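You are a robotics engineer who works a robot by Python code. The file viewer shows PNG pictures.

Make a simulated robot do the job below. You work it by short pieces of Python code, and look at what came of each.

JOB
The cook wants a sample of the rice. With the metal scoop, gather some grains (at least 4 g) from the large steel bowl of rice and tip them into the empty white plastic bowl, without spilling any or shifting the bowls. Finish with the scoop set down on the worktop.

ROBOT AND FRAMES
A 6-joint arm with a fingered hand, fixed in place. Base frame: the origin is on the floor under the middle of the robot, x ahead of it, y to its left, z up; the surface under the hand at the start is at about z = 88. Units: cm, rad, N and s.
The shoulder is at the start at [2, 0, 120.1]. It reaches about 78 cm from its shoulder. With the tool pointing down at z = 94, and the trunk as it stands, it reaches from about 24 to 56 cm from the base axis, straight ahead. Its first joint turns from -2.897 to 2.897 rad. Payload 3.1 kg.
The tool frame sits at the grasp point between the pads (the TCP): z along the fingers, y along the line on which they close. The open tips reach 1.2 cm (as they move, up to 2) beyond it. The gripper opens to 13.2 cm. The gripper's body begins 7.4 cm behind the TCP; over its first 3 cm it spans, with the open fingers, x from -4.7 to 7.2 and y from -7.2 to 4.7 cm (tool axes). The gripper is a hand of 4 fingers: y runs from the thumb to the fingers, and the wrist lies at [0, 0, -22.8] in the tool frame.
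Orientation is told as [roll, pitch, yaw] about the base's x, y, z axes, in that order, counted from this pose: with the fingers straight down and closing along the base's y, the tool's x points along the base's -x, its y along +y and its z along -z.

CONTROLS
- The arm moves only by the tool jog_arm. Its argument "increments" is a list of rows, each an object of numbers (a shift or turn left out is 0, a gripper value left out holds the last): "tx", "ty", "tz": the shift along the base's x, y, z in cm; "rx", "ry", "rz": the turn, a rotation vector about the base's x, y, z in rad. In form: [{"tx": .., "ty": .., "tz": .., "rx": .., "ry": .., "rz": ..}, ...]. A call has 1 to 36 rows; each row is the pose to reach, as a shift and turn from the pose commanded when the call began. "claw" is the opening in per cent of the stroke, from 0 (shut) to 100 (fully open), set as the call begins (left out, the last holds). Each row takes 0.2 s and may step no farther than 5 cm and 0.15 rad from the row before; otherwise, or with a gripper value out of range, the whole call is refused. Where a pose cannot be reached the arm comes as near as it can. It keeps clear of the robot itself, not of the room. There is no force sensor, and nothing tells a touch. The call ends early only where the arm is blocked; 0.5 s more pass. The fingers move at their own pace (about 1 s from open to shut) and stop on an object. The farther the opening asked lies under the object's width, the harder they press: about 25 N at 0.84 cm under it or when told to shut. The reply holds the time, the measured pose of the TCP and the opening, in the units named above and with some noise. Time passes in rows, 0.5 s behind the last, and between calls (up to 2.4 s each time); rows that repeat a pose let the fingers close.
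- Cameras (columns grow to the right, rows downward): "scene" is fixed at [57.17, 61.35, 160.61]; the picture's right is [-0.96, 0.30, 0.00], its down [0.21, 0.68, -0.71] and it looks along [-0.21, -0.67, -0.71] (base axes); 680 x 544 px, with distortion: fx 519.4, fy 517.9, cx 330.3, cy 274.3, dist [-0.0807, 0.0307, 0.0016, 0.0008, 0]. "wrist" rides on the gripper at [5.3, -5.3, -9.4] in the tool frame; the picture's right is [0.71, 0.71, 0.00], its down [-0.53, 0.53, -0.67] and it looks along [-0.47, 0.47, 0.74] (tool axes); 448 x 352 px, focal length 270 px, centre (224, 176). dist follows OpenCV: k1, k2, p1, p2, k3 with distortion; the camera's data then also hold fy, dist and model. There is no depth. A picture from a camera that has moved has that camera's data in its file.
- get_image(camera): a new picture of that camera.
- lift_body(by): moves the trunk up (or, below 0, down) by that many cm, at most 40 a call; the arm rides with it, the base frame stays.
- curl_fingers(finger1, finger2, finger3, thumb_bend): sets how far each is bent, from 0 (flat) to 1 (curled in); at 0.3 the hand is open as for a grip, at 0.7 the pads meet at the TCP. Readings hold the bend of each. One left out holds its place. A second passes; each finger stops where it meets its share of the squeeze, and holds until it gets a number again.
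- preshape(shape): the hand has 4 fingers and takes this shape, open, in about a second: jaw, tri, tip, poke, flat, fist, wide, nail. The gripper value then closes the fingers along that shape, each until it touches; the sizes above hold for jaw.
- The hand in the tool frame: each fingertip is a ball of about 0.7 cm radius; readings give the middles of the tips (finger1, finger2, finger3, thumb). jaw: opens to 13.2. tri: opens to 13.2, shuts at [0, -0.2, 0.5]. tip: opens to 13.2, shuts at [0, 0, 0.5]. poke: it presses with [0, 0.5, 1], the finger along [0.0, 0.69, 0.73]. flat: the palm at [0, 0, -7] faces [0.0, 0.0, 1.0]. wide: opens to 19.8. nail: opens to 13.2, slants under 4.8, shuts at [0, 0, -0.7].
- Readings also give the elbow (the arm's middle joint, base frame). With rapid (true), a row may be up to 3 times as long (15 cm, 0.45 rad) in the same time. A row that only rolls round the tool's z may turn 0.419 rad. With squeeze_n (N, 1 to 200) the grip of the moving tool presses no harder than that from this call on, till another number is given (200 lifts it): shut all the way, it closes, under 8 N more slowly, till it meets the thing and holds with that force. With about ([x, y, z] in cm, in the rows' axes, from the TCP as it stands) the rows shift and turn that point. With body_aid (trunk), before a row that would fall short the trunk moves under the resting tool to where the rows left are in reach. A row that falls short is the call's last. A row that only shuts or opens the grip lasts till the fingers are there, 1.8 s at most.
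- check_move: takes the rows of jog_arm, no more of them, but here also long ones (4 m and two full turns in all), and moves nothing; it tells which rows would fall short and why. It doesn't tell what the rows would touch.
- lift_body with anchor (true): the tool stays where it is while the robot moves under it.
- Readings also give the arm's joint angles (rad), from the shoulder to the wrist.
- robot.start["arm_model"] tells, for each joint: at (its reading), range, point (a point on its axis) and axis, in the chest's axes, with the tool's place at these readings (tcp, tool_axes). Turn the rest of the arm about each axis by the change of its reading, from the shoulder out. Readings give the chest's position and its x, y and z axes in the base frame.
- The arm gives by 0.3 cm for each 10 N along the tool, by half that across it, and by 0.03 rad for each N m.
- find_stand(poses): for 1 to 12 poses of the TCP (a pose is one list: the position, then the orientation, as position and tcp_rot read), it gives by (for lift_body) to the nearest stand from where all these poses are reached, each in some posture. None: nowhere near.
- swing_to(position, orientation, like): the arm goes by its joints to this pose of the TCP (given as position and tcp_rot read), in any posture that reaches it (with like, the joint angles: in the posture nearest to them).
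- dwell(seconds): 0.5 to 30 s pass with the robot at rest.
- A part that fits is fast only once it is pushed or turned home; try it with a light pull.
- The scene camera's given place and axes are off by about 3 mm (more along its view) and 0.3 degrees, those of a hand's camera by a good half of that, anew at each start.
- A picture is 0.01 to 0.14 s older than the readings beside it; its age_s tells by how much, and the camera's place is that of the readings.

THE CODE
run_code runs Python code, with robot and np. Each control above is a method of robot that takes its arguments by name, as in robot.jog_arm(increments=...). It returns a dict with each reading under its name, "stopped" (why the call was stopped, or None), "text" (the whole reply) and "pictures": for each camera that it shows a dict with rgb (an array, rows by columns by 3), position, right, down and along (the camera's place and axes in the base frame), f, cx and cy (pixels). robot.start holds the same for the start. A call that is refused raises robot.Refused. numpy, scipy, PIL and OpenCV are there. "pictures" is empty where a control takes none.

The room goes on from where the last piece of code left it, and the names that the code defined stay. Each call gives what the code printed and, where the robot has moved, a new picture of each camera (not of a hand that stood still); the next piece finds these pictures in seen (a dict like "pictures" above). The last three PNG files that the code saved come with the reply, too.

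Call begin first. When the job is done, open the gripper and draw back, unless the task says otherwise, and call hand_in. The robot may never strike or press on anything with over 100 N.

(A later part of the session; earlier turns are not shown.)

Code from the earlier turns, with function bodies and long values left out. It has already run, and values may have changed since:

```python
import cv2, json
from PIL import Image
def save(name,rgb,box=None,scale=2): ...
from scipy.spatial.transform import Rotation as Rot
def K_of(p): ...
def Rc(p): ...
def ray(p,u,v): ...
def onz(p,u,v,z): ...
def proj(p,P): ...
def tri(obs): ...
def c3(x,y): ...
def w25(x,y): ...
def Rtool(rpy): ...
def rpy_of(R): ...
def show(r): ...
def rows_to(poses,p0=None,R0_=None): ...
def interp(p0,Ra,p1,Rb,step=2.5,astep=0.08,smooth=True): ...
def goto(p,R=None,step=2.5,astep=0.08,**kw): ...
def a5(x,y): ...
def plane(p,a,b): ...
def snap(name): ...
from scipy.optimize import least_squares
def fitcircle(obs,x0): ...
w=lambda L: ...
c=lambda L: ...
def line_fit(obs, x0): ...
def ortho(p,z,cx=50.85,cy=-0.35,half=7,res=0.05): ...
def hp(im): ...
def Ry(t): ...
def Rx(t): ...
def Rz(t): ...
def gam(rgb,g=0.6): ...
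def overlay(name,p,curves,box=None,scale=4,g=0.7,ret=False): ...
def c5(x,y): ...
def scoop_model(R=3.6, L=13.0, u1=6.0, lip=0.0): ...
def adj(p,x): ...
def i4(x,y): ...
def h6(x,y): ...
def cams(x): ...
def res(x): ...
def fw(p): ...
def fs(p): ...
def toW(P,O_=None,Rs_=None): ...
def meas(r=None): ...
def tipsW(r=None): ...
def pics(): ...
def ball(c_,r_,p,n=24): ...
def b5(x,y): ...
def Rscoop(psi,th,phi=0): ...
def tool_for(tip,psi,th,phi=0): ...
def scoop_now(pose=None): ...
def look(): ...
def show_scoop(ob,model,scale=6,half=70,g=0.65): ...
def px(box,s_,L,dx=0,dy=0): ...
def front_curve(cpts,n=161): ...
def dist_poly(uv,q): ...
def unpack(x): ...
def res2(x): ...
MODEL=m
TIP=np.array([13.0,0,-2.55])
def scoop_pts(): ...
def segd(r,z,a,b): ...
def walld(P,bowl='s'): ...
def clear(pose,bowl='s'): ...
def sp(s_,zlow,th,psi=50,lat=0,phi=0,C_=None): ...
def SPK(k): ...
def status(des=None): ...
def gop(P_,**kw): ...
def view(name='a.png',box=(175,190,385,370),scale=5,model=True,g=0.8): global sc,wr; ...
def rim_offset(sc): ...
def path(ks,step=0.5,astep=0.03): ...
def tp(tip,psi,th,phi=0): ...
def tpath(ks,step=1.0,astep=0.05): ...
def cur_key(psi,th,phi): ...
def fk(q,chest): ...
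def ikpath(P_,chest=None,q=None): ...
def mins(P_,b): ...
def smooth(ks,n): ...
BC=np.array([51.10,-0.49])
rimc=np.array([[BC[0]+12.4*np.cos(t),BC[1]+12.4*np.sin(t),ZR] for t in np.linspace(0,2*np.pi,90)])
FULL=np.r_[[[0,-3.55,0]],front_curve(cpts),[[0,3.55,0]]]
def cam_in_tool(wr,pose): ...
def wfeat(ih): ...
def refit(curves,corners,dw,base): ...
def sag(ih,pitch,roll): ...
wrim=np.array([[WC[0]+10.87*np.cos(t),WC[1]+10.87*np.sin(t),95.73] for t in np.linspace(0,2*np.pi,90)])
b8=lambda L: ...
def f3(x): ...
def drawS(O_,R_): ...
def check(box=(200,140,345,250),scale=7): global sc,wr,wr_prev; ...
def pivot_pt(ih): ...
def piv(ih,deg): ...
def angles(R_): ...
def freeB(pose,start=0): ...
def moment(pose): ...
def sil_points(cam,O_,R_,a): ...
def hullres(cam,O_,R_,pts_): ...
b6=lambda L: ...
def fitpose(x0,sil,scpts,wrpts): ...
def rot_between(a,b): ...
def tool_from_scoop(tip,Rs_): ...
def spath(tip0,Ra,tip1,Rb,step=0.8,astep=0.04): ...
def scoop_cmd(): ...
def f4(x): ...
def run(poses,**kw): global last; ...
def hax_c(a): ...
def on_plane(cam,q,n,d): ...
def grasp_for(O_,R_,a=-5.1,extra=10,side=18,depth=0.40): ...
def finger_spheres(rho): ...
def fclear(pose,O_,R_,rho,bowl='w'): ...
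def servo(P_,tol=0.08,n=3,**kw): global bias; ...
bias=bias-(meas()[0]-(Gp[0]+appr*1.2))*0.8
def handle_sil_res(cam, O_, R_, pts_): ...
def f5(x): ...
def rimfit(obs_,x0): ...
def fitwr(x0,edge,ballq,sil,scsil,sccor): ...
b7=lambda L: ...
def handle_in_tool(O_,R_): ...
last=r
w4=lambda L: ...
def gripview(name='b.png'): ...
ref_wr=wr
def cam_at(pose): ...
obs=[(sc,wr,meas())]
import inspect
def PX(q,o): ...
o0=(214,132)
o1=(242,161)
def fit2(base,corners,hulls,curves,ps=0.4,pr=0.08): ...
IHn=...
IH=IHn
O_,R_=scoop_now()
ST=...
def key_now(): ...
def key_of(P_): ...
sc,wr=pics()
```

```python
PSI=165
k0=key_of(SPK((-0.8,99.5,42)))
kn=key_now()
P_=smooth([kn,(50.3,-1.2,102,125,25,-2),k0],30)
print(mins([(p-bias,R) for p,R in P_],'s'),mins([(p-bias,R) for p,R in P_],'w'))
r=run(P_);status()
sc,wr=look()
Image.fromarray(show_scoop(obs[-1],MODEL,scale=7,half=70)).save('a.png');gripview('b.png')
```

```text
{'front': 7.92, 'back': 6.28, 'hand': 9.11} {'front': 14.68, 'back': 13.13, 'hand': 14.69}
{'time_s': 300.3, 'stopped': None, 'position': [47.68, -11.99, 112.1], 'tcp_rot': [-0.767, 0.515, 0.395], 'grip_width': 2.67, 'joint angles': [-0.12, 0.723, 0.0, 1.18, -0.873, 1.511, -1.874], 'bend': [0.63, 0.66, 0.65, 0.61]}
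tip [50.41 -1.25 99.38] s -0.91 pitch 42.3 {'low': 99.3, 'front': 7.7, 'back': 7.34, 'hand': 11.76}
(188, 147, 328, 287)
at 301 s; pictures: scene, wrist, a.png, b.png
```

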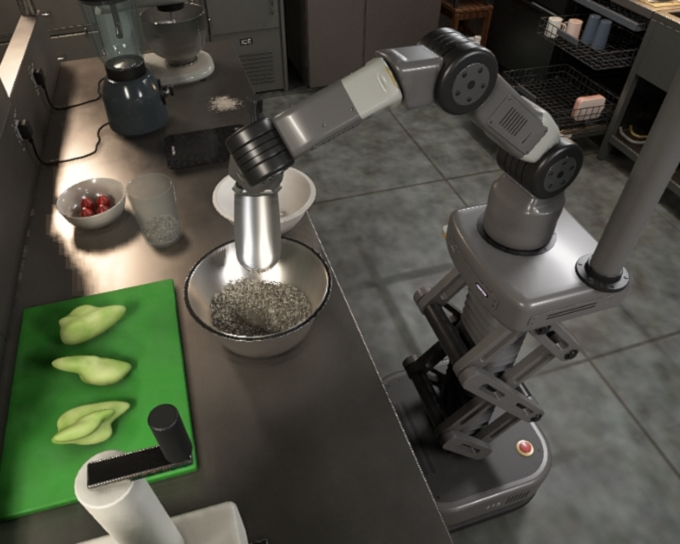

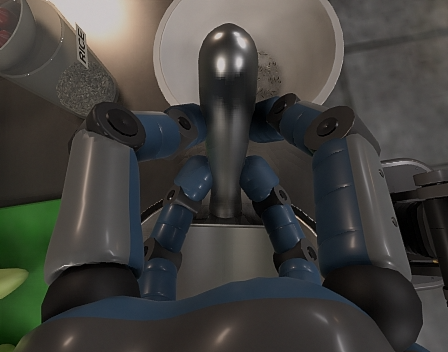

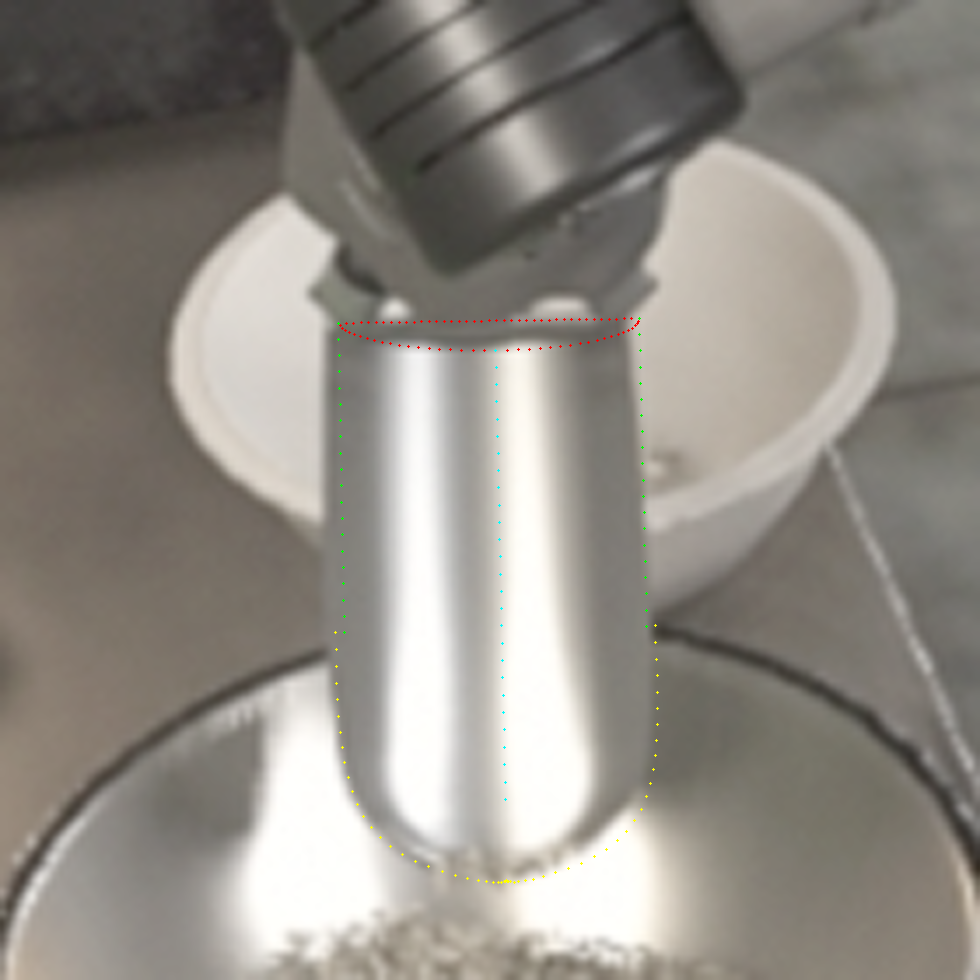

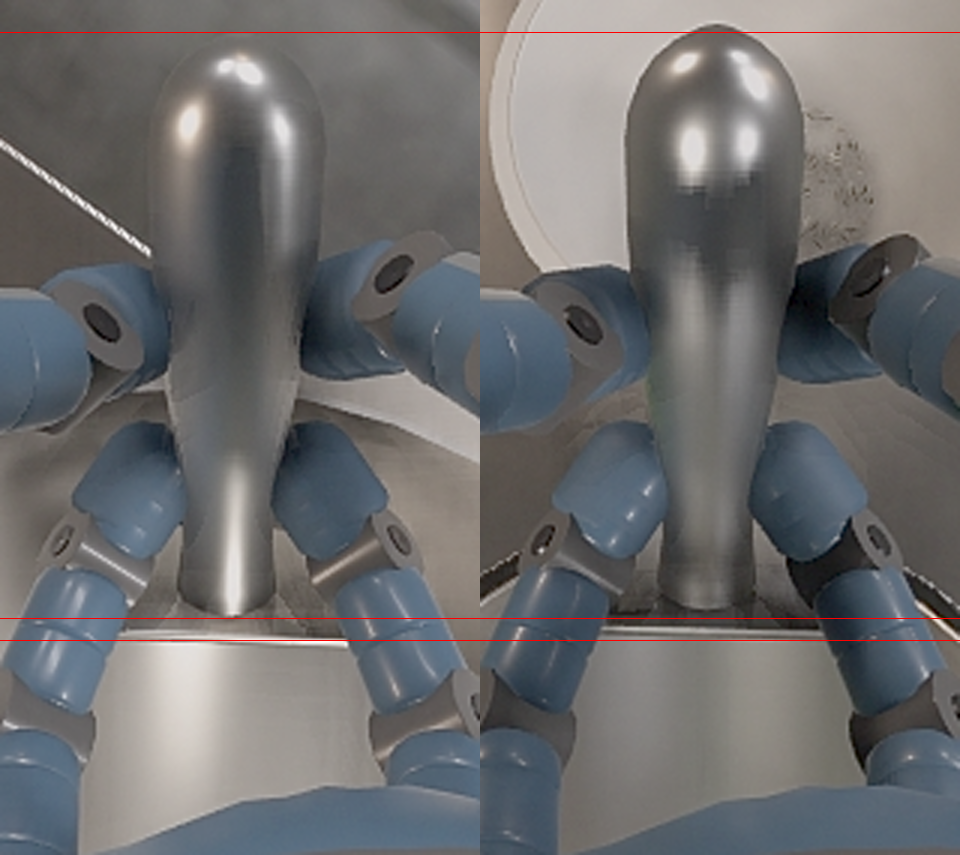

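```python
def strip(ws,name='b.png'):
    top=[cv2.resize(gam(q['rgb'][15:65,195:265],.5),None,fx=5,fy=5,interpolation=cv2.INTER_CUBIC).copy() for q in ws]
    bot=[cv2.resize(gam(q['rgb'][195:245,195:265],.5),None,fx=5,fy=5,interpolation=cv2.INTER_CUBIC).copy() for q in ws]
    im=np.concatenate([np.concatenate(top,1),np.concatenate(bot,1)],0)
    for yy in range(0,500,25): cv2.line(im,(0,yy),(8,yy),(255,0,0),1)
    for yy in (50,250+125): 
        for xx in range(0,im.shape[1],10): im[yy,xx]=(255,0,0)
    Image.fromarray(im).save(name)
strip([ref_wr,obs[0][1],obs[1][1],obs[2][1]])
print(last['text'])
```

```text
time_s: 300.3
position: [47.68, -11.99, 112.1]
tcp_rot: [-0.767, 0.515, 0.395]
grip_width: 2.67
shape: jaw
bend: [0.63, 0.66, 0.65, 0.61]
fingertips: [[1.9, 0.07, 0.52], [0.01, 1.5, 0.41], [-1.55, -0.01, 0.57], [-0.06, -1.87, 0.38]]
joint angles: [-0.12, 0.723, 0.0, 1.18, -0.873, 1.511, -1.874]
elbow: [22.34, 2.8, 131.96]
joints allow a turn about the tool's z of: [4.887, -1.047]
trunk travel left (down, up): [-26.3, 12.2]
chest position: [0.11, 0.03, 113.64]
chest axes: [[1.0, 0.0, -0.0015], [0.0, 1.0, -0.0008], [0.0015, 0.0008, 1.0]]
at 301 s; pictures: b.png
```

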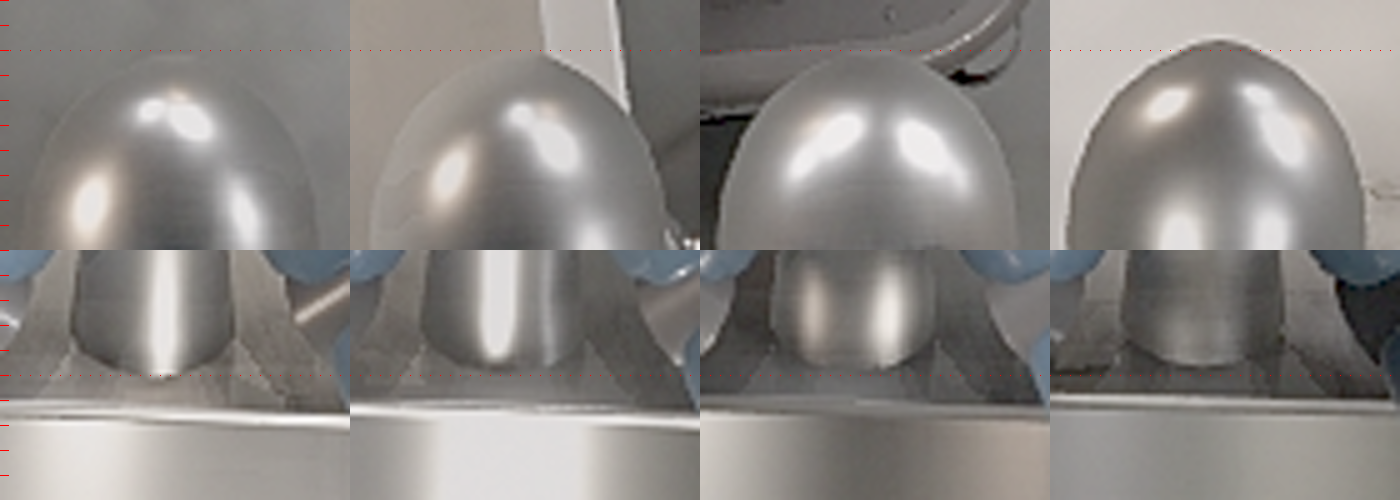

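```python
IH=sag(IH,0.4,0)
ref2=obs[2][1]
P0=tpath([key_now(),key_of(SPK(ST[0]))],1.6,0.06)
P1=path(ST[:7],0.6,0.035)
print(len(P0),len(P1))
r=run(P0+P1);status(SPK(ST[6]))
sc,wr=look();print(rim_offset(sc))
O_,R_=scoop_now()
overlay('a.png',sc,[(rimc,(255,0,255))]+[(toW(m,O_,R_),col) for m,col in zip(MODEL[:4],[(255,0,0),(255,0,0),(0,255,0),(255,255,0)])],(175,200,385,370),5,0.8)
strip([ref_wr,obs[1][1],obs[2][1],wr])
```

```text
5 19
{'time_s': 309.4, 'stopped': None, 'position': [49.11, -6.8, 99.0], 'tcp_rot': [-0.593, 0.386, 0.466], 'grip_width': 2.67, 'joint angles': [-0.161, 0.901, 0.0, 1.229, -0.717, 1.265, -1.681], 'bend': [0.63, 0.66, 0.65, 0.61]}
tip [52.49  6.11 88.67] s 6.73 pitch 31.1 {'low': 88.45, 'front': 1.79, 'back': 2.59, 'hand': 2.7}
err [-0.05 -0.01 -0.04] [-0.21  0.2  -0.01]
[0.1, 0.06, 0.1, 0.02, -1.22, 0.0, -0.08]
at 310 s; pictures: scene, wrist, a.png, b.png
```

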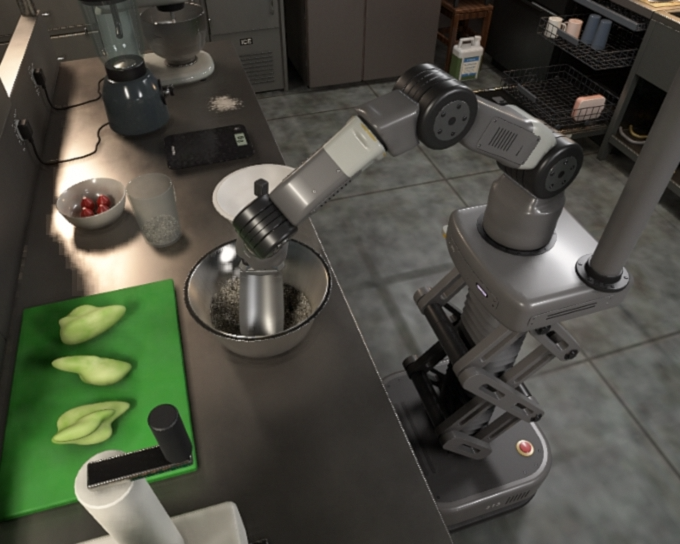

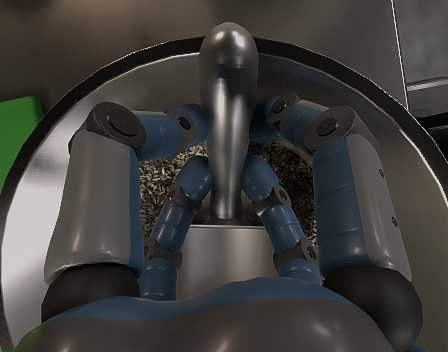

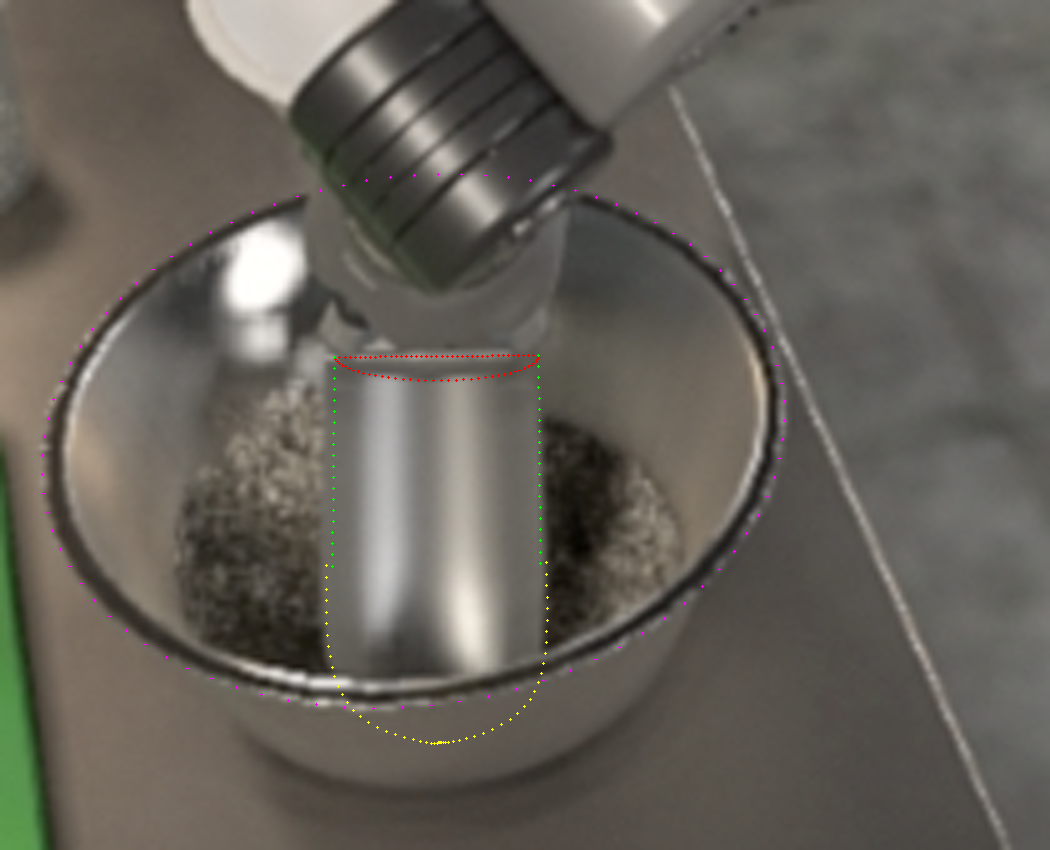

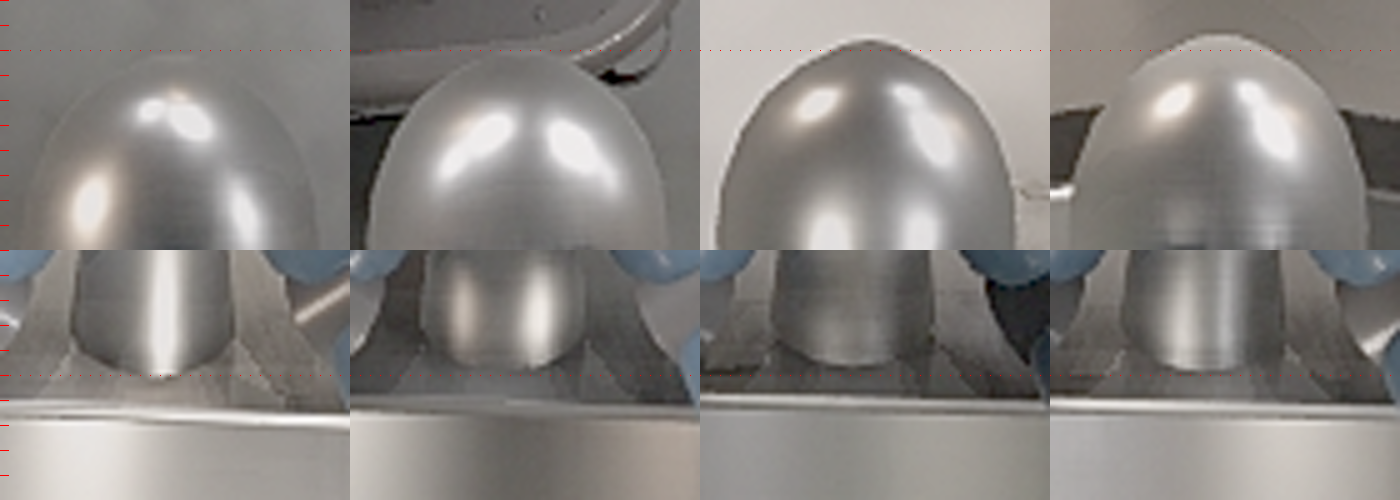

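```python
P2=path(ST[6:],0.7,0.04)
ke=key_of(SPK(ST[-1]));print(np.round(ke,1))
kb=(51.8,5.0,112.5,160,-30,0)
P3=tpath([ke,(52.3,6.5,108,163,-20,2),kb],1.3,0.05)
Q=ikpath(P2+P3);m=mins([(p-bias,R) for p,R in P3],'s');print(len(P2),len(P3),m,np.round(Q.min(0),2),np.round(Q.max(0),2))
assert min(m.values())>1.2 and Q[:,2].min()>0.45 and Q[:,4].min()>0.3 and Q[:,6].max()<0.05
r=run(P2+P3);status()
sc,wr=look();print(rim_offset(sc))
Image.fromarray(show_scoop(obs[-1],MODEL[:4],scale=7,half=70)).save('a.png')
strip([ref_wr,obs[2][1],obs[3][1],wr])
```

```text
[ 52.9   7.3 104.6 165.  -10.    4. ]
26 8 {'front': 8.0, 'back': 3.98, 'hand': 4.28} [-0.16  0.58  1.22 -0.69  0.97 -2.59  0.  ] [ 0.39  0.9   1.42  0.43  1.26 -1.69  0.  ]
{'time_s': 320.4, 'stopped': None, 'position': [46.77, -9.52, 105.59], 'tcp_rot': [0.221, -0.32, 0.41], 'grip_width': 2.63, 'joint angles': [0.401, 0.571, 0.0, 1.426, 0.428, 1.127, -2.602], 'bend': [0.63, 0.66, 0.65, 0.61]}
tip [ 51.85   5.14 112.22] s 5.63 pitch -29.8 {'low': 102.7, 'front': 14.23, 'back': 4.92, 'hand': 5.71}
[0.1, 0.06, 0.1, 0.04, 0.04, -0.96, -0.06]
(190, 149, 330, 289)
at 321 s; pictures: scene, wrist, a.png, b.png
```

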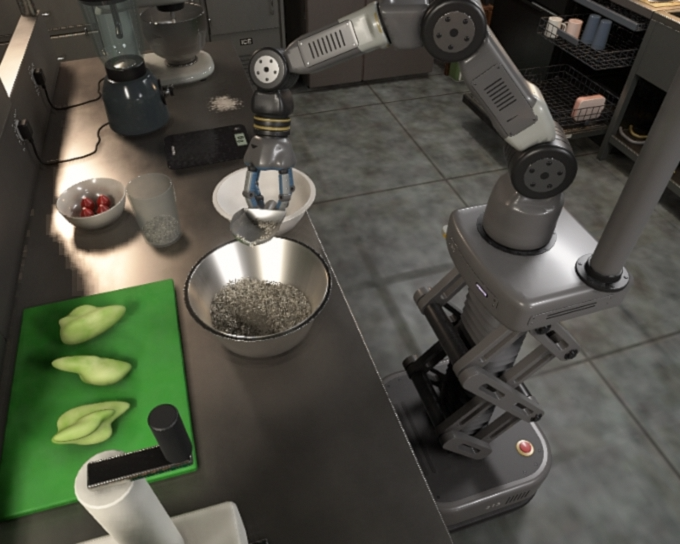

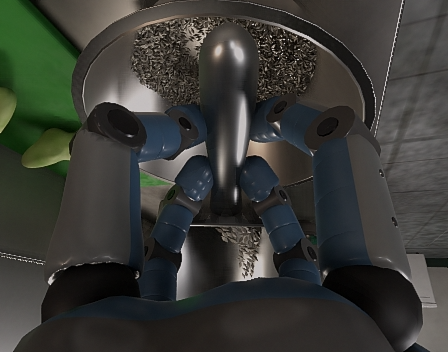

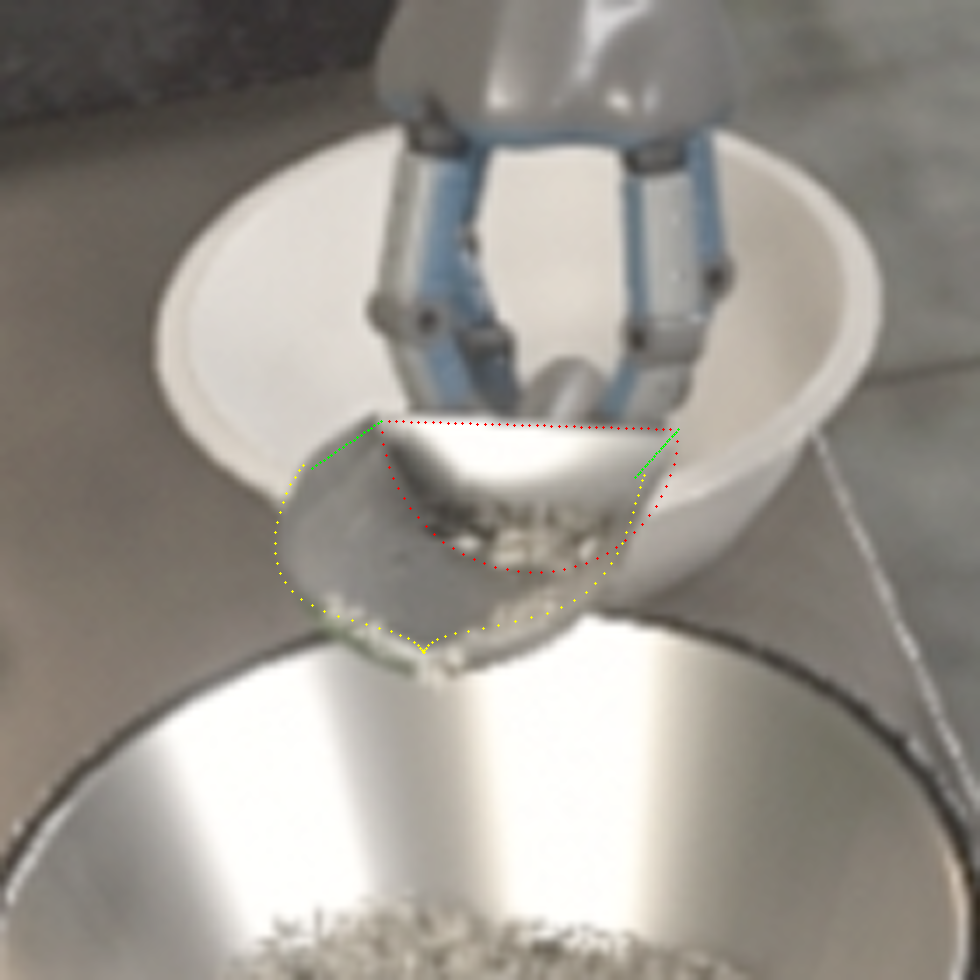

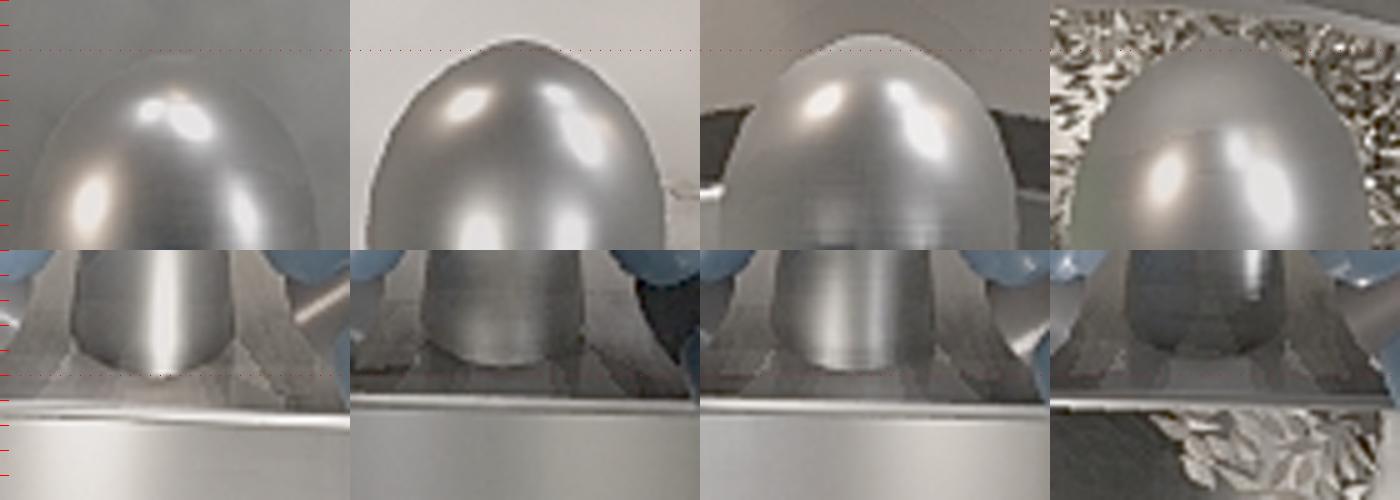

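```python
k1=(51.6,4.2,113.6,157,-38,0)
k2=(51.5,1.5,106,145,-12,0)
k3=(51.2,0.0,100.3,135,10,0)
k4=(51.0,-0.5,103.6,132,-6,0)
Pa=tpath([key_now(),k1],1.3,0.06)
Pb=tpath([k1,k2,k3],1.6,0.08)
Pc=tpath([k3,k4],1.3,0.07)
P_=Pa+[Pa[-1]]*2+Pb+[Pb[-1]]*2+Pc
Q=ikpath(P_);m=mins([(p-bias,R) for p,R in P_],'s');print(len(P_),m,np.round(Q.min(0),2),np.round(Q.max(0),2))
assert min(m.values())>1.2 and Q[:,2].min()>0.45 and Q[:,4].min()>0.3 and Q[:,6].max()<0.05 and Q[:,5].min()>-2.85
r=run(P_);status()
sc,wr=look();print(rim_offset(sc))
Image.fromarray(show_scoop(obs[-1],MODEL[:4],scale=7,half=70)).save('a.png')
strip([ref_wr,obs[3][1],obs[4][1],wr])
```

```text
25 {'front': 7.69, 'back': 3.49, 'hand': 4.72} [ 0.12  0.37  1.46 -0.31  0.96 -2.7   0.  ] [ 0.45  0.57  1.77  0.6   1.26 -1.6   0.  ]
{'time_s': 329.7, 'stopped': None, 'position': [38.71, -11.96, 103.63], 'tcp_rot': [-0.084, -0.023, -0.027], 'grip_width': 2.66, 'joint angles': [0.274, 0.367, 0.0, 1.772, -0.093, 0.963, -1.766], 'bend': [0.63, 0.66, 0.65, 0.61]}
tip [ 51.09  -0.5  103.33] s -0.01 pitch -5.6 {'low': 101.13, 'front': 8.51, 'back': 3.29, 'hand': 5.08}
[0.1, 0.06, 0.08, 0.04, 0.04, 0.0, -0.06]
(216, 154, 356, 294)
at 331 s; pictures: scene, wrist, a.png, b.png
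```

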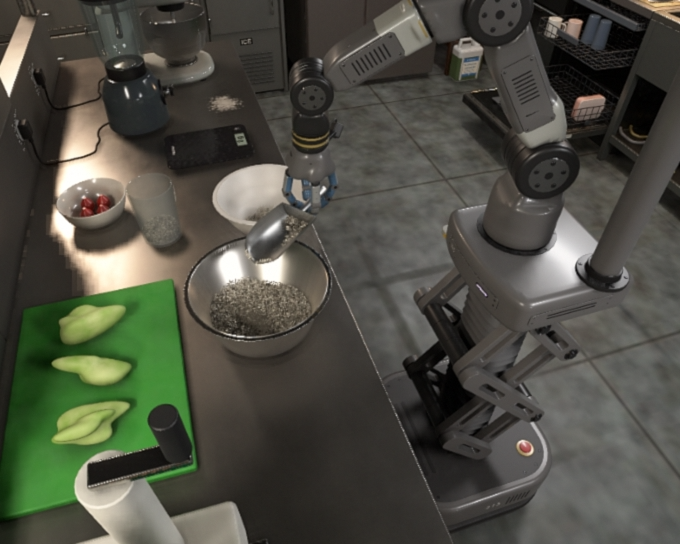

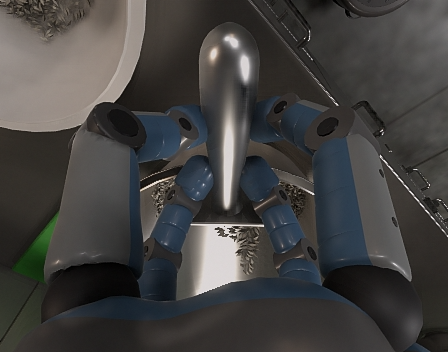

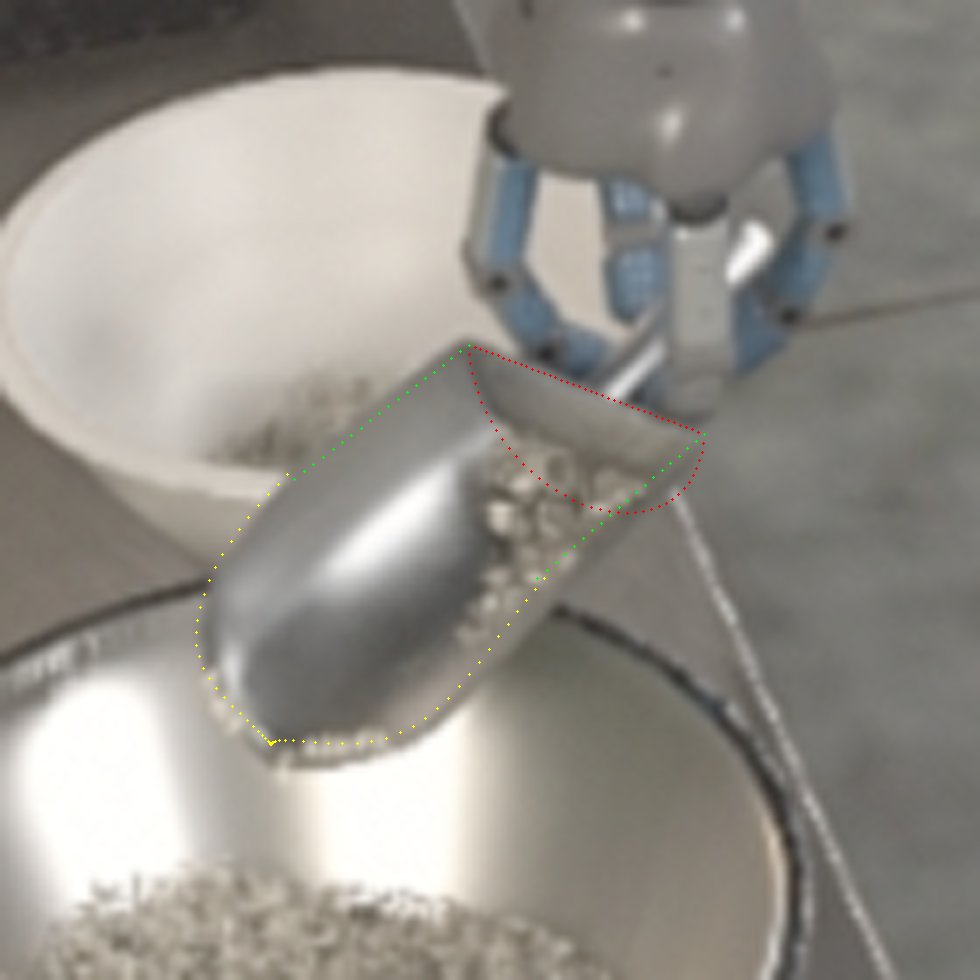

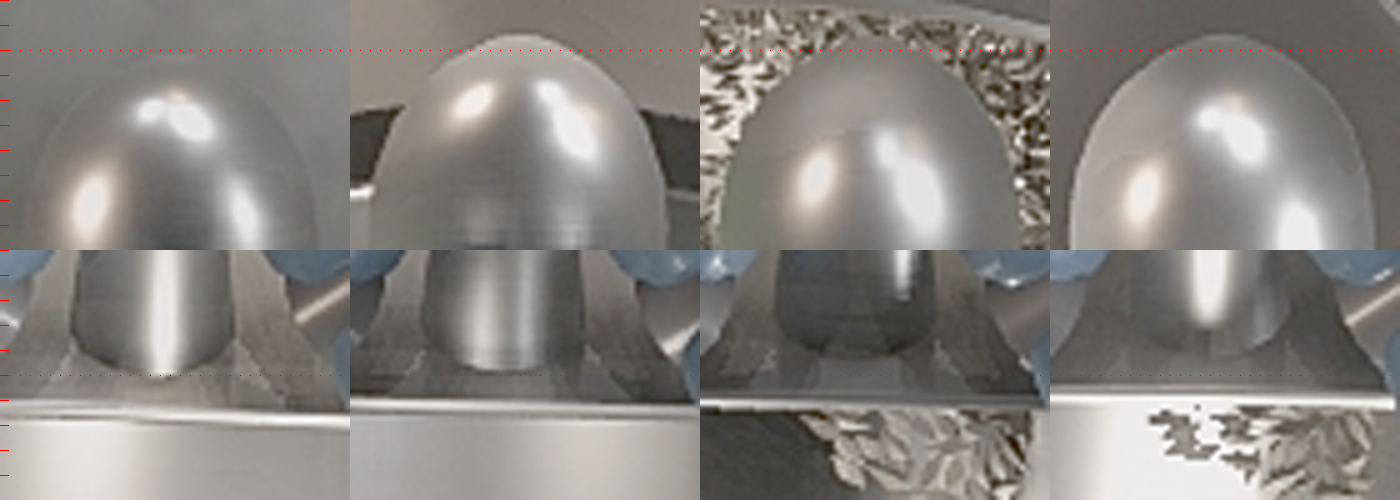

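```python
def unb(P_): return [(p-bias,R) for p,R in P_]
def wristinfo(P_):
    W=np.array([p+R@np.array([0,0,-22.8]) for p,R in unb(P_)])
    # distance of the hand/wrist axis from steel rim circle
    t=np.linspace(0,2*np.pi,90);rim=np.c_[BC[0]+12.4*np.cos(t),BC[1]+12.4*np.sin(t),0*t+97.9]
    d=min(np.linalg.norm((p+R@np.array([0,0,-s]))-rim,axis=1).min() for p,R in unb(P_) for s in np.linspace(7,28,8))
    return np.round(W[-1],1),round(W[:,2].min(),1),round(d,1)
kn=key_now();print(np.round(kn,1))
kA=(44.9,-27.4,103.4,150,-6,0)
Pcar=smooth([kn,kA],20)
for psiE,psiC in ((190,160),(205,165),(220,170)):
    kB=(45.6,-26.0,97.5,(150+psiC)/2,22,0);kC=(45,-27.6,93.3,psiC,55,0);kD=(44.5,-28.5,93.3,(psiC+psiE)/2,80,0);kE=(44.5,-28.8,94,psiE,103,0)
    Pp=tpath([kA,kB,kC,kD,kE],1,0.06)
    Q=ikpath(Pcar+Pp)
    print(psiE,len(Pp),mins(unb(Pcar),'s'),mins(unb(Pcar),'w'),mins(unb(Pp),'w'),mins(unb(Pp),'s'),wristinfo(Pp))
    print(np.round(Q.min(0),2),np.round(Q.max(0),2),np.round(Q[-1],2))
print([ (j['range']) for j in robot.start['arm_model']['joints']] if 'joints' in robot.start['arm_model'] else robot.start['arm_model'])
```

```text
[ 51.   -0.5 103.6 132.   -6.    0. ]
190 36 {'front': 4.36, 'back': 3.52, 'hand': 5.33} {'front': 6.38, 'back': 5.33, 'hand': 6.27} {'front': 4.87, 'back': 5.34, 'hand': 6.58} {'front': 12.59, 'back': 11.83, 'hand': 4.89} (array([ 38.4,  -2.6, 101.7]), np.float64(101.7), np.float64(2.6))
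[ 0.06  0.37  0.6  -1.98  0.97 -2.72  0.  ] [ 0.87  1.04  1.82 -0.01  1.82 -1.16  0.  ] [ 0.06  0.98  1.82 -1.98  1.82 -1.16  0.  ]
205 38 {'front': 4.36, 'back': 3.52, 'hand': 5.33} {'front': 6.38, 'back': 5.33, 'hand': 6.27} {'front': 4.87, 'back': 5.34, 'hand': 6.59} {'front': 12.09, 'back': 11.5, 'hand': 6.81} (array([ 31.8,  -5. , 101.7]), np.float64(101.7), np.float64(7.9))
[ 0.13  0.37  0.6  -2.27  0.97 -2.72  0.  ] [ 0.87  1.04  2.11 -0.01  1.86 -0.94  0.  ] [ 0.15  0.9   2.11 -2.27  1.86 -0.94  0.  ]
220 41 {'front': 4.36, 'back': 3.52, 'hand': 5.33} {'front': 6.38, 'back': 5.33, 'hand': 6.27} {'front': 4.87, 'back': 5.34, 'hand': 6.6} {'front': 11.96, 'back': 11.6, 'hand': 9.44} (array([ 26.1,  -9.1, 101.7]), np.float64(101.7), np.float64(11.9))
[ 0.2   0.37  0.6  -2.68  0.97 -2.72  0.  ] [ 0.87  1.04  2.29 -0.01  1.96 -0.82  0.  ] [ 0.34  0.87  2.29 -2.68  1.96 -0.82  0.  ]
{'at': [-0.06388, 0.36687, 0.0, 1.76104, -0.00017, 1.01369, -1.50674], 'range': [[-2.86234, 2.86234], [-1.46608, 2.05949], [0.0, 0.0], [0.03491, 2.56563], [-2.86234, 2.86234], [-2.00713, 2.00713], [-3.00197, 3.00197]], 'point': [[1.89, -0.08, -15.04], [1.87, -0.09, 0.07], [4.82, 0.09, 7.77], [14.81, 0.71, 24.52], [23.91, 1.3, 22.81], [39.49, 2.3, 13.11], [39.5, 2.31, 6.11]], 'axis': [[0.001, 0.0008, -1.0], [-0.0638, 0.998, 0.0007], [0.0, 0.0, 0.0], [-0.0638, 0.998, 0.0007], [0.8476, 0.0546, -0.5278], [-0.0639, 0.998, 0.0006], [0.001, 0.0007, -1.0]], 'slides': [False, False, False, False, False, False, False], 'tcp': [39.52, 2.32, -9.68], 'tool_axes': [[-1.0, 0.0001, -0.001], [0.0001, 1.0, 0.0007], [0.001, 0.0007, -1.0]]}
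at 331 s; pictures: none, as the robot has not moved
```

```python
r=run(Pcar)
sc,wr=look()
O_,R_=scoop_now();print(toW(TIP,O_,R_),angles(R_))
Image.fromarray(show_scoop(obs[-1],MODEL[:4],scale=7,half=70)).save('a.png')
strip([ref_wr,obs[4][1],obs[5][1],wr])
```

```text
{'time_s': 338.7, 'stopped': None, 'position': [36.55, -42.15, 103.51], 'tcp_rot': [-0.078, -0.02, 0.285], 'grip_width': 2.65, 'joint angles': [0.88, 1.038, 0.0, 0.599, -0.012, 1.424, -2.731], 'bend': [0.63, 0.66, 0.65, 0.61]}
[ 44.81 -27.44 103.25] [150.01  -5.76  -0.1 ]
(203, 68, 343, 208)
at 340 s; pictures: scene, wrist, a.png, b.png
```

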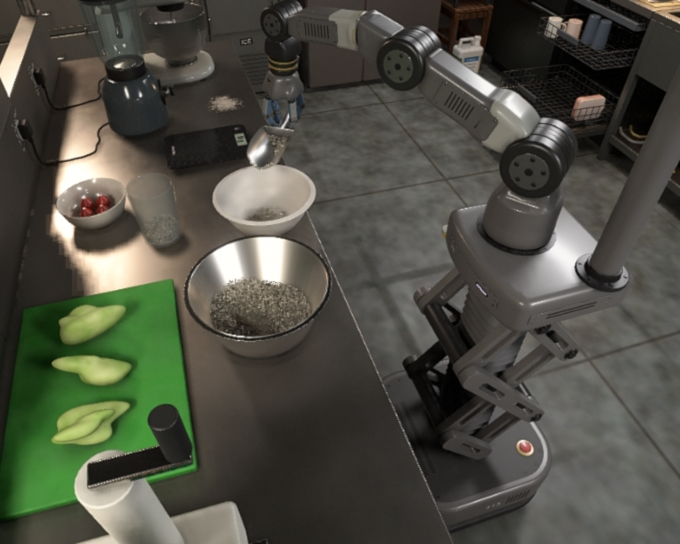

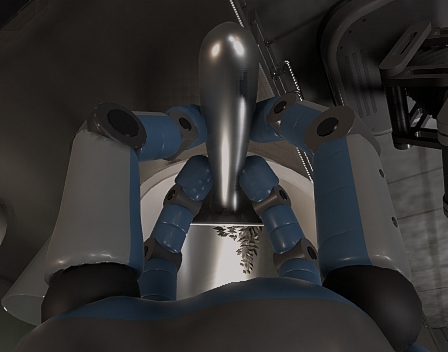

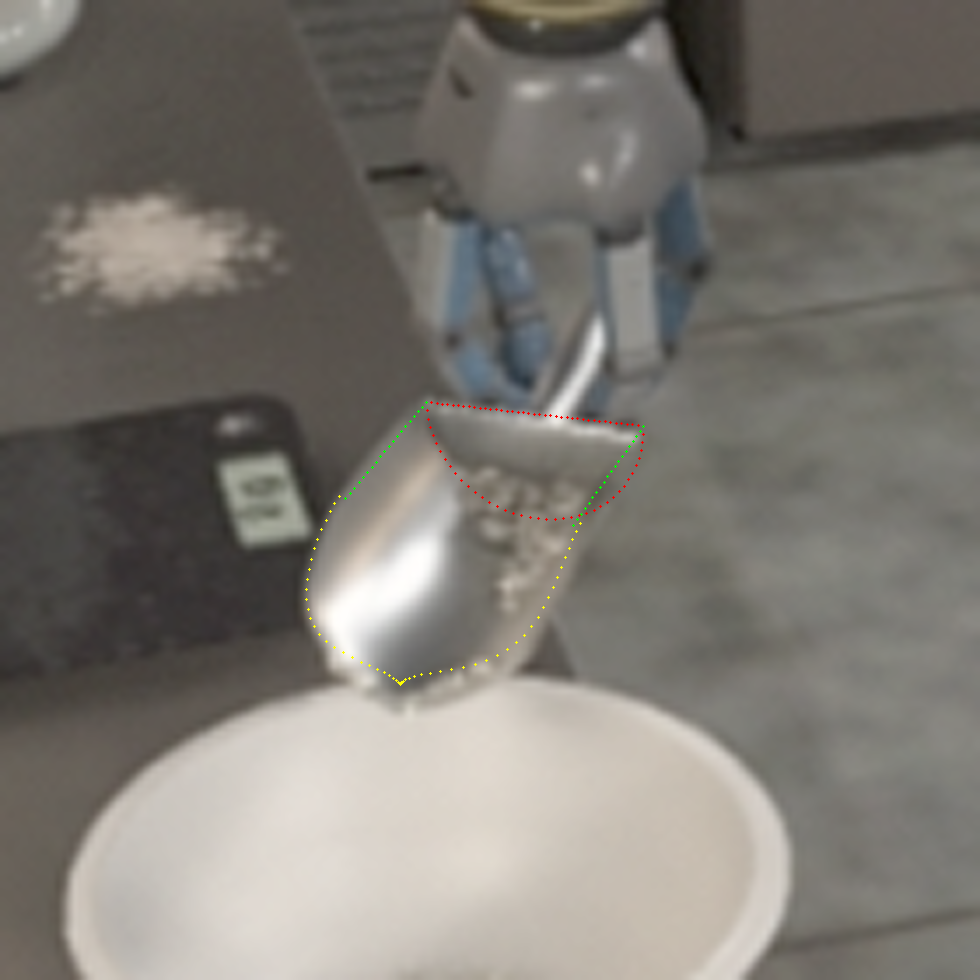

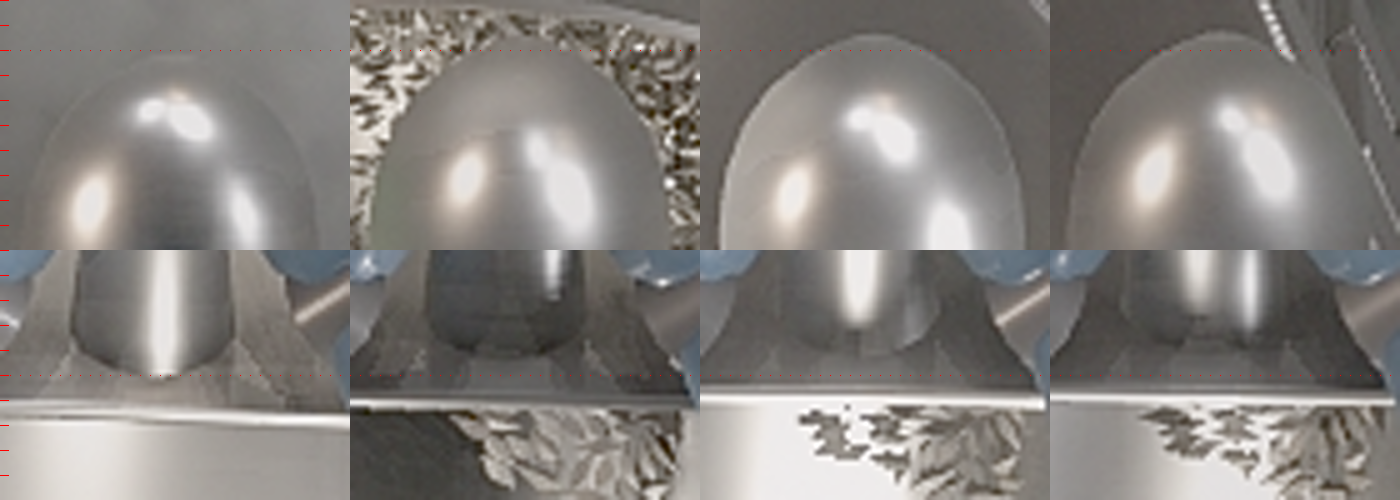

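```python
IH=sag(IH,0.7,0)
kB=(45.6,-26.5,96.3,157,18,0);kB2=(45.1,-27.6,93.8,162,33,0);kC=(44.8,-28.2,93.2,170,60,0)
Pp=tpath([key_now(),kB,kB2],0.9,0.05)+tpath([kB2,kC],1,0.04)
Q=ikpath(Pp);m=mins(unb(Pp),'w');print(len(Pp),m,mins(unb(Pp),'s'),wristinfo(Pp),np.round(Q.min(0),2),np.round(Q.max(0),2))
assert min(m.values())>2 and Q[:,2].min()>0.45 and Q[:,6].max()<0.05 and Q[:,5].min()>-2.9
r=run(Pp)
sc,wr=look()
O_,R_=scoop_now();print(toW(TIP,O_,R_),angles(R_))
overlay('a.png',sc,[(wrim,(255,0,255))],(190,120,340,270),6,0.9)
strip([ref_wr,obs[5][1],obs[6][1],wr])
```

```text
28 {'front': 4.77, 'back': 3.36, 'hand': 5.61} {'front': 14.11, 'back': 16.78, 'hand': 15.35} (array([ 45.9, -13.9, 117.5]), np.float64(117.5), np.float64(18.8)) [ 0.3   0.81  0.63 -1.35  1.07 -2.71  0.  ] [ 0.85  1.02  1.38 -0.05  1.39 -1.82  0.  ]
{'time_s': 348.7, 'stopped': None, 'position': [43.76, -34.78, 108.68], 'tcp_rot': [-1.04, 0.707, 0.268], 'grip_width': 2.67, 'joint angles': [0.305, 0.791, 0.0, 1.403, -1.351, 1.18, -1.812], 'bend': [0.63, 0.66, 0.65, 0.61]}
[ 44.66 -28.16  93.18] [170.46  59.99  -0.42]
at 349 s; pictures: scene, wrist, a.png, b.png
```

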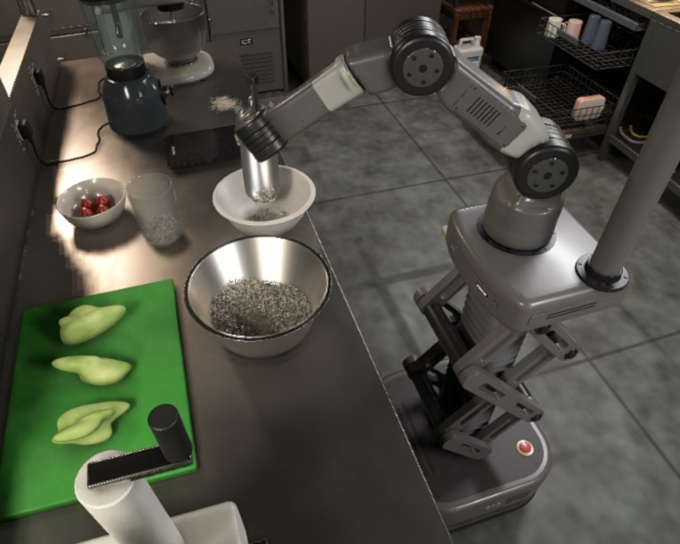

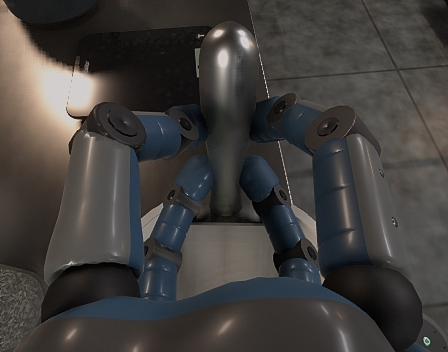

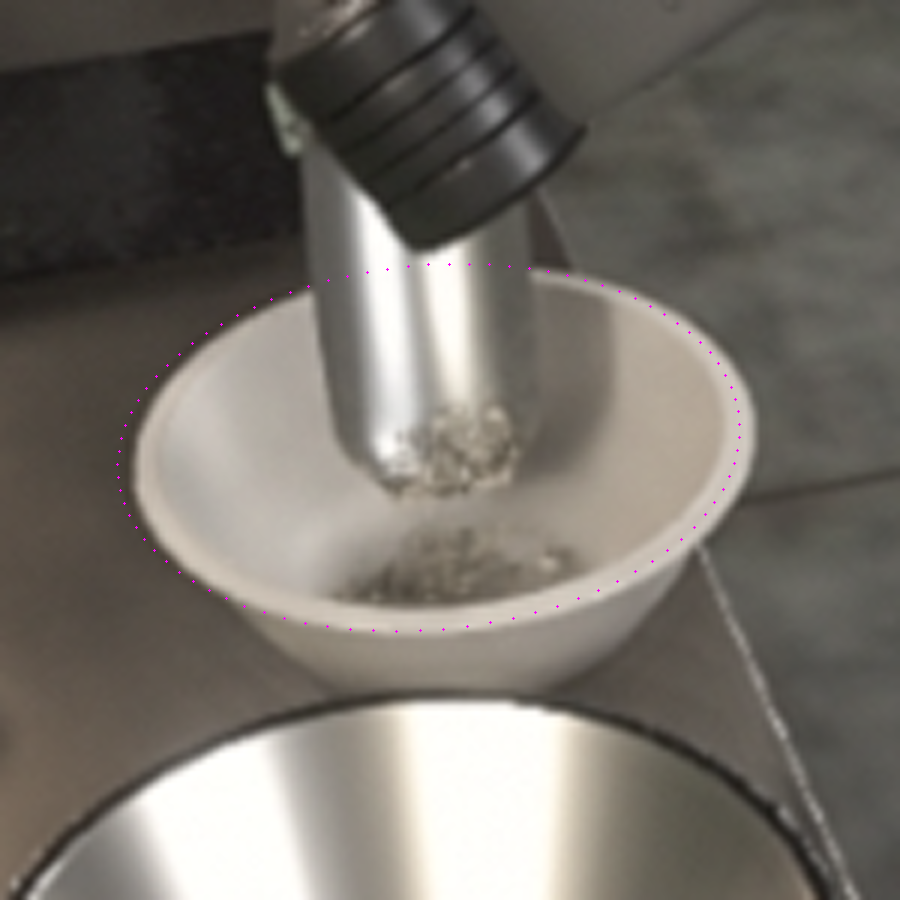

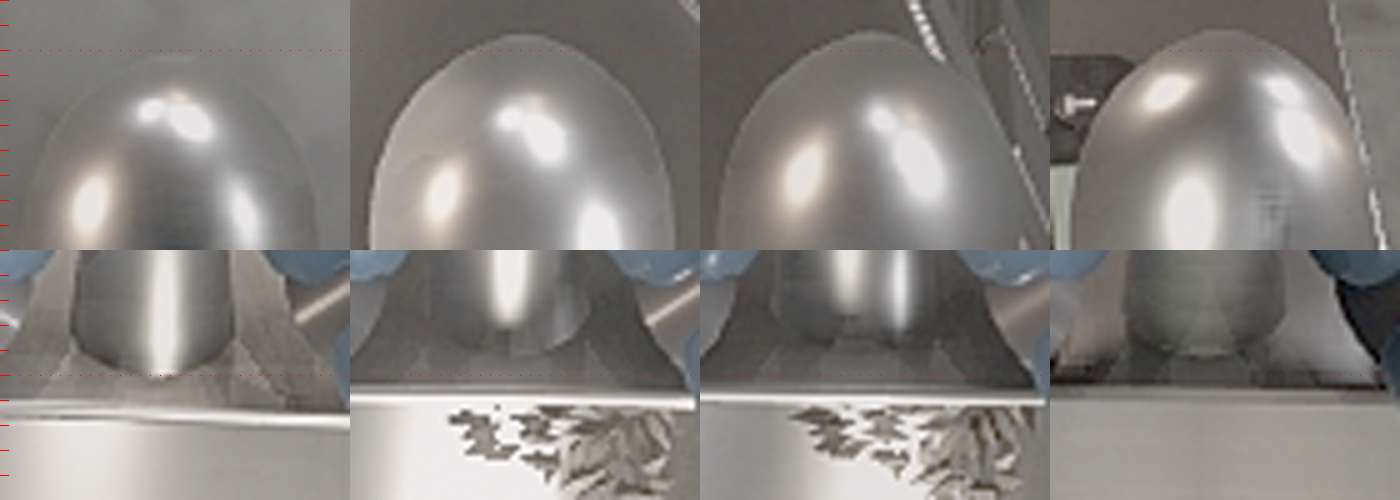

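```python
kD=(44.3,-28.6,93.1,195,80,0);kE=(44.3,-28.8,93.8,212,104,0)
Pp=tpath([key_now(),kD,kE],1,0.045)
Q=ikpath(Pp);m=mins(unb(Pp),'w');print(len(Pp),m,mins(unb(Pp),'s'),wristinfo(Pp),np.round(Q.min(0),2),np.round(Q.max(0),2))
assert min(m.values())>2 and Q[:,2].min()>0.45 and Q[:,6].max()<0.05 and Q[:,4].max()<1.97 and wristinfo(Pp)[2]>8.5
print(robot.check_move(increments=rows_to(Pp))['text'])
```

```text
25 {'front': 4.69, 'back': 5.45, 'hand': 6.41} {'front': 12.0, 'back': 11.43, 'hand': 7.88} (array([ 28.7,  -6.5, 101.3]), np.float64(101.3), np.float64(10.5)) [ 0.19  0.69  1.42 -2.44  1.16 -1.78  0.  ] [ 0.29  0.9   2.21 -1.39  1.92 -0.86  0.  ]
every row is in reach
fingertips at the last pose, as now bent (base frame): [[40.3, -24.4, 111.0], [40.9, -24.9, 108.7], [42.7, -23.7, 108.6], [42.3, -22.8, 110.8]]
at 349 s; pictures: scene, wrist
```

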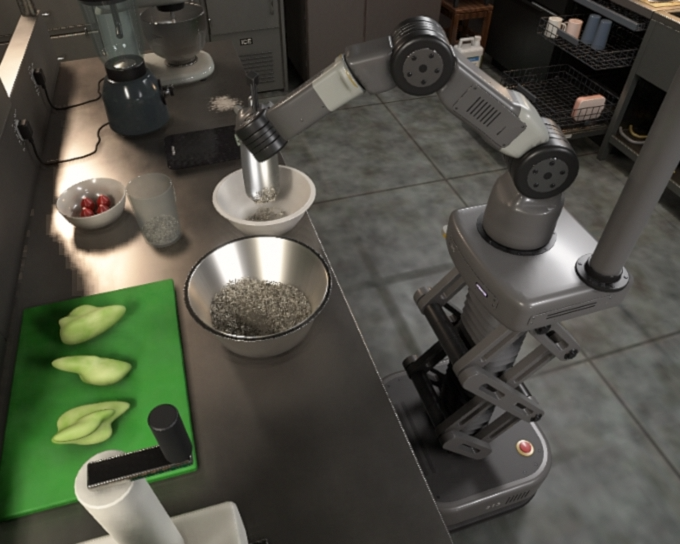

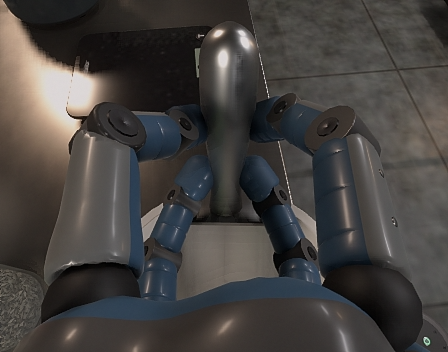

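```python
r=run(Pp+[Pp[-1]]*2)
sc,wr=look()
O_,R_=scoop_now();print(toW(TIP,O_,R_),angles(R_),rim_offset(sc))
overlay('a.png',sc,[(wrim,(255,0,255))],(190,120,370,270),6,0.9)
strip([ref_wr,obs[6][1],obs[7][1],wr])
```

```text
{'time_s': 355.4, 'stopped': None, 'position': [41.48, -23.79, 109.45], 'tcp_rot': [-2.101, 0.768, 0.252], 'grip_width': 2.68, 'joint angles': [0.25, 0.897, 0.0, 2.224, -2.466, 1.927, -0.855], 'bend': [0.63, 0.66, 0.65, 0.61]}
[ 44.41 -29.02  93.67] [  30.61   75.9  -178.54] [0.1, 0.06, 0.08, 0.04, 0.04, -1.5, -0.06]
at 355 s; pictures: scene, wrist, a.png, b.png
```

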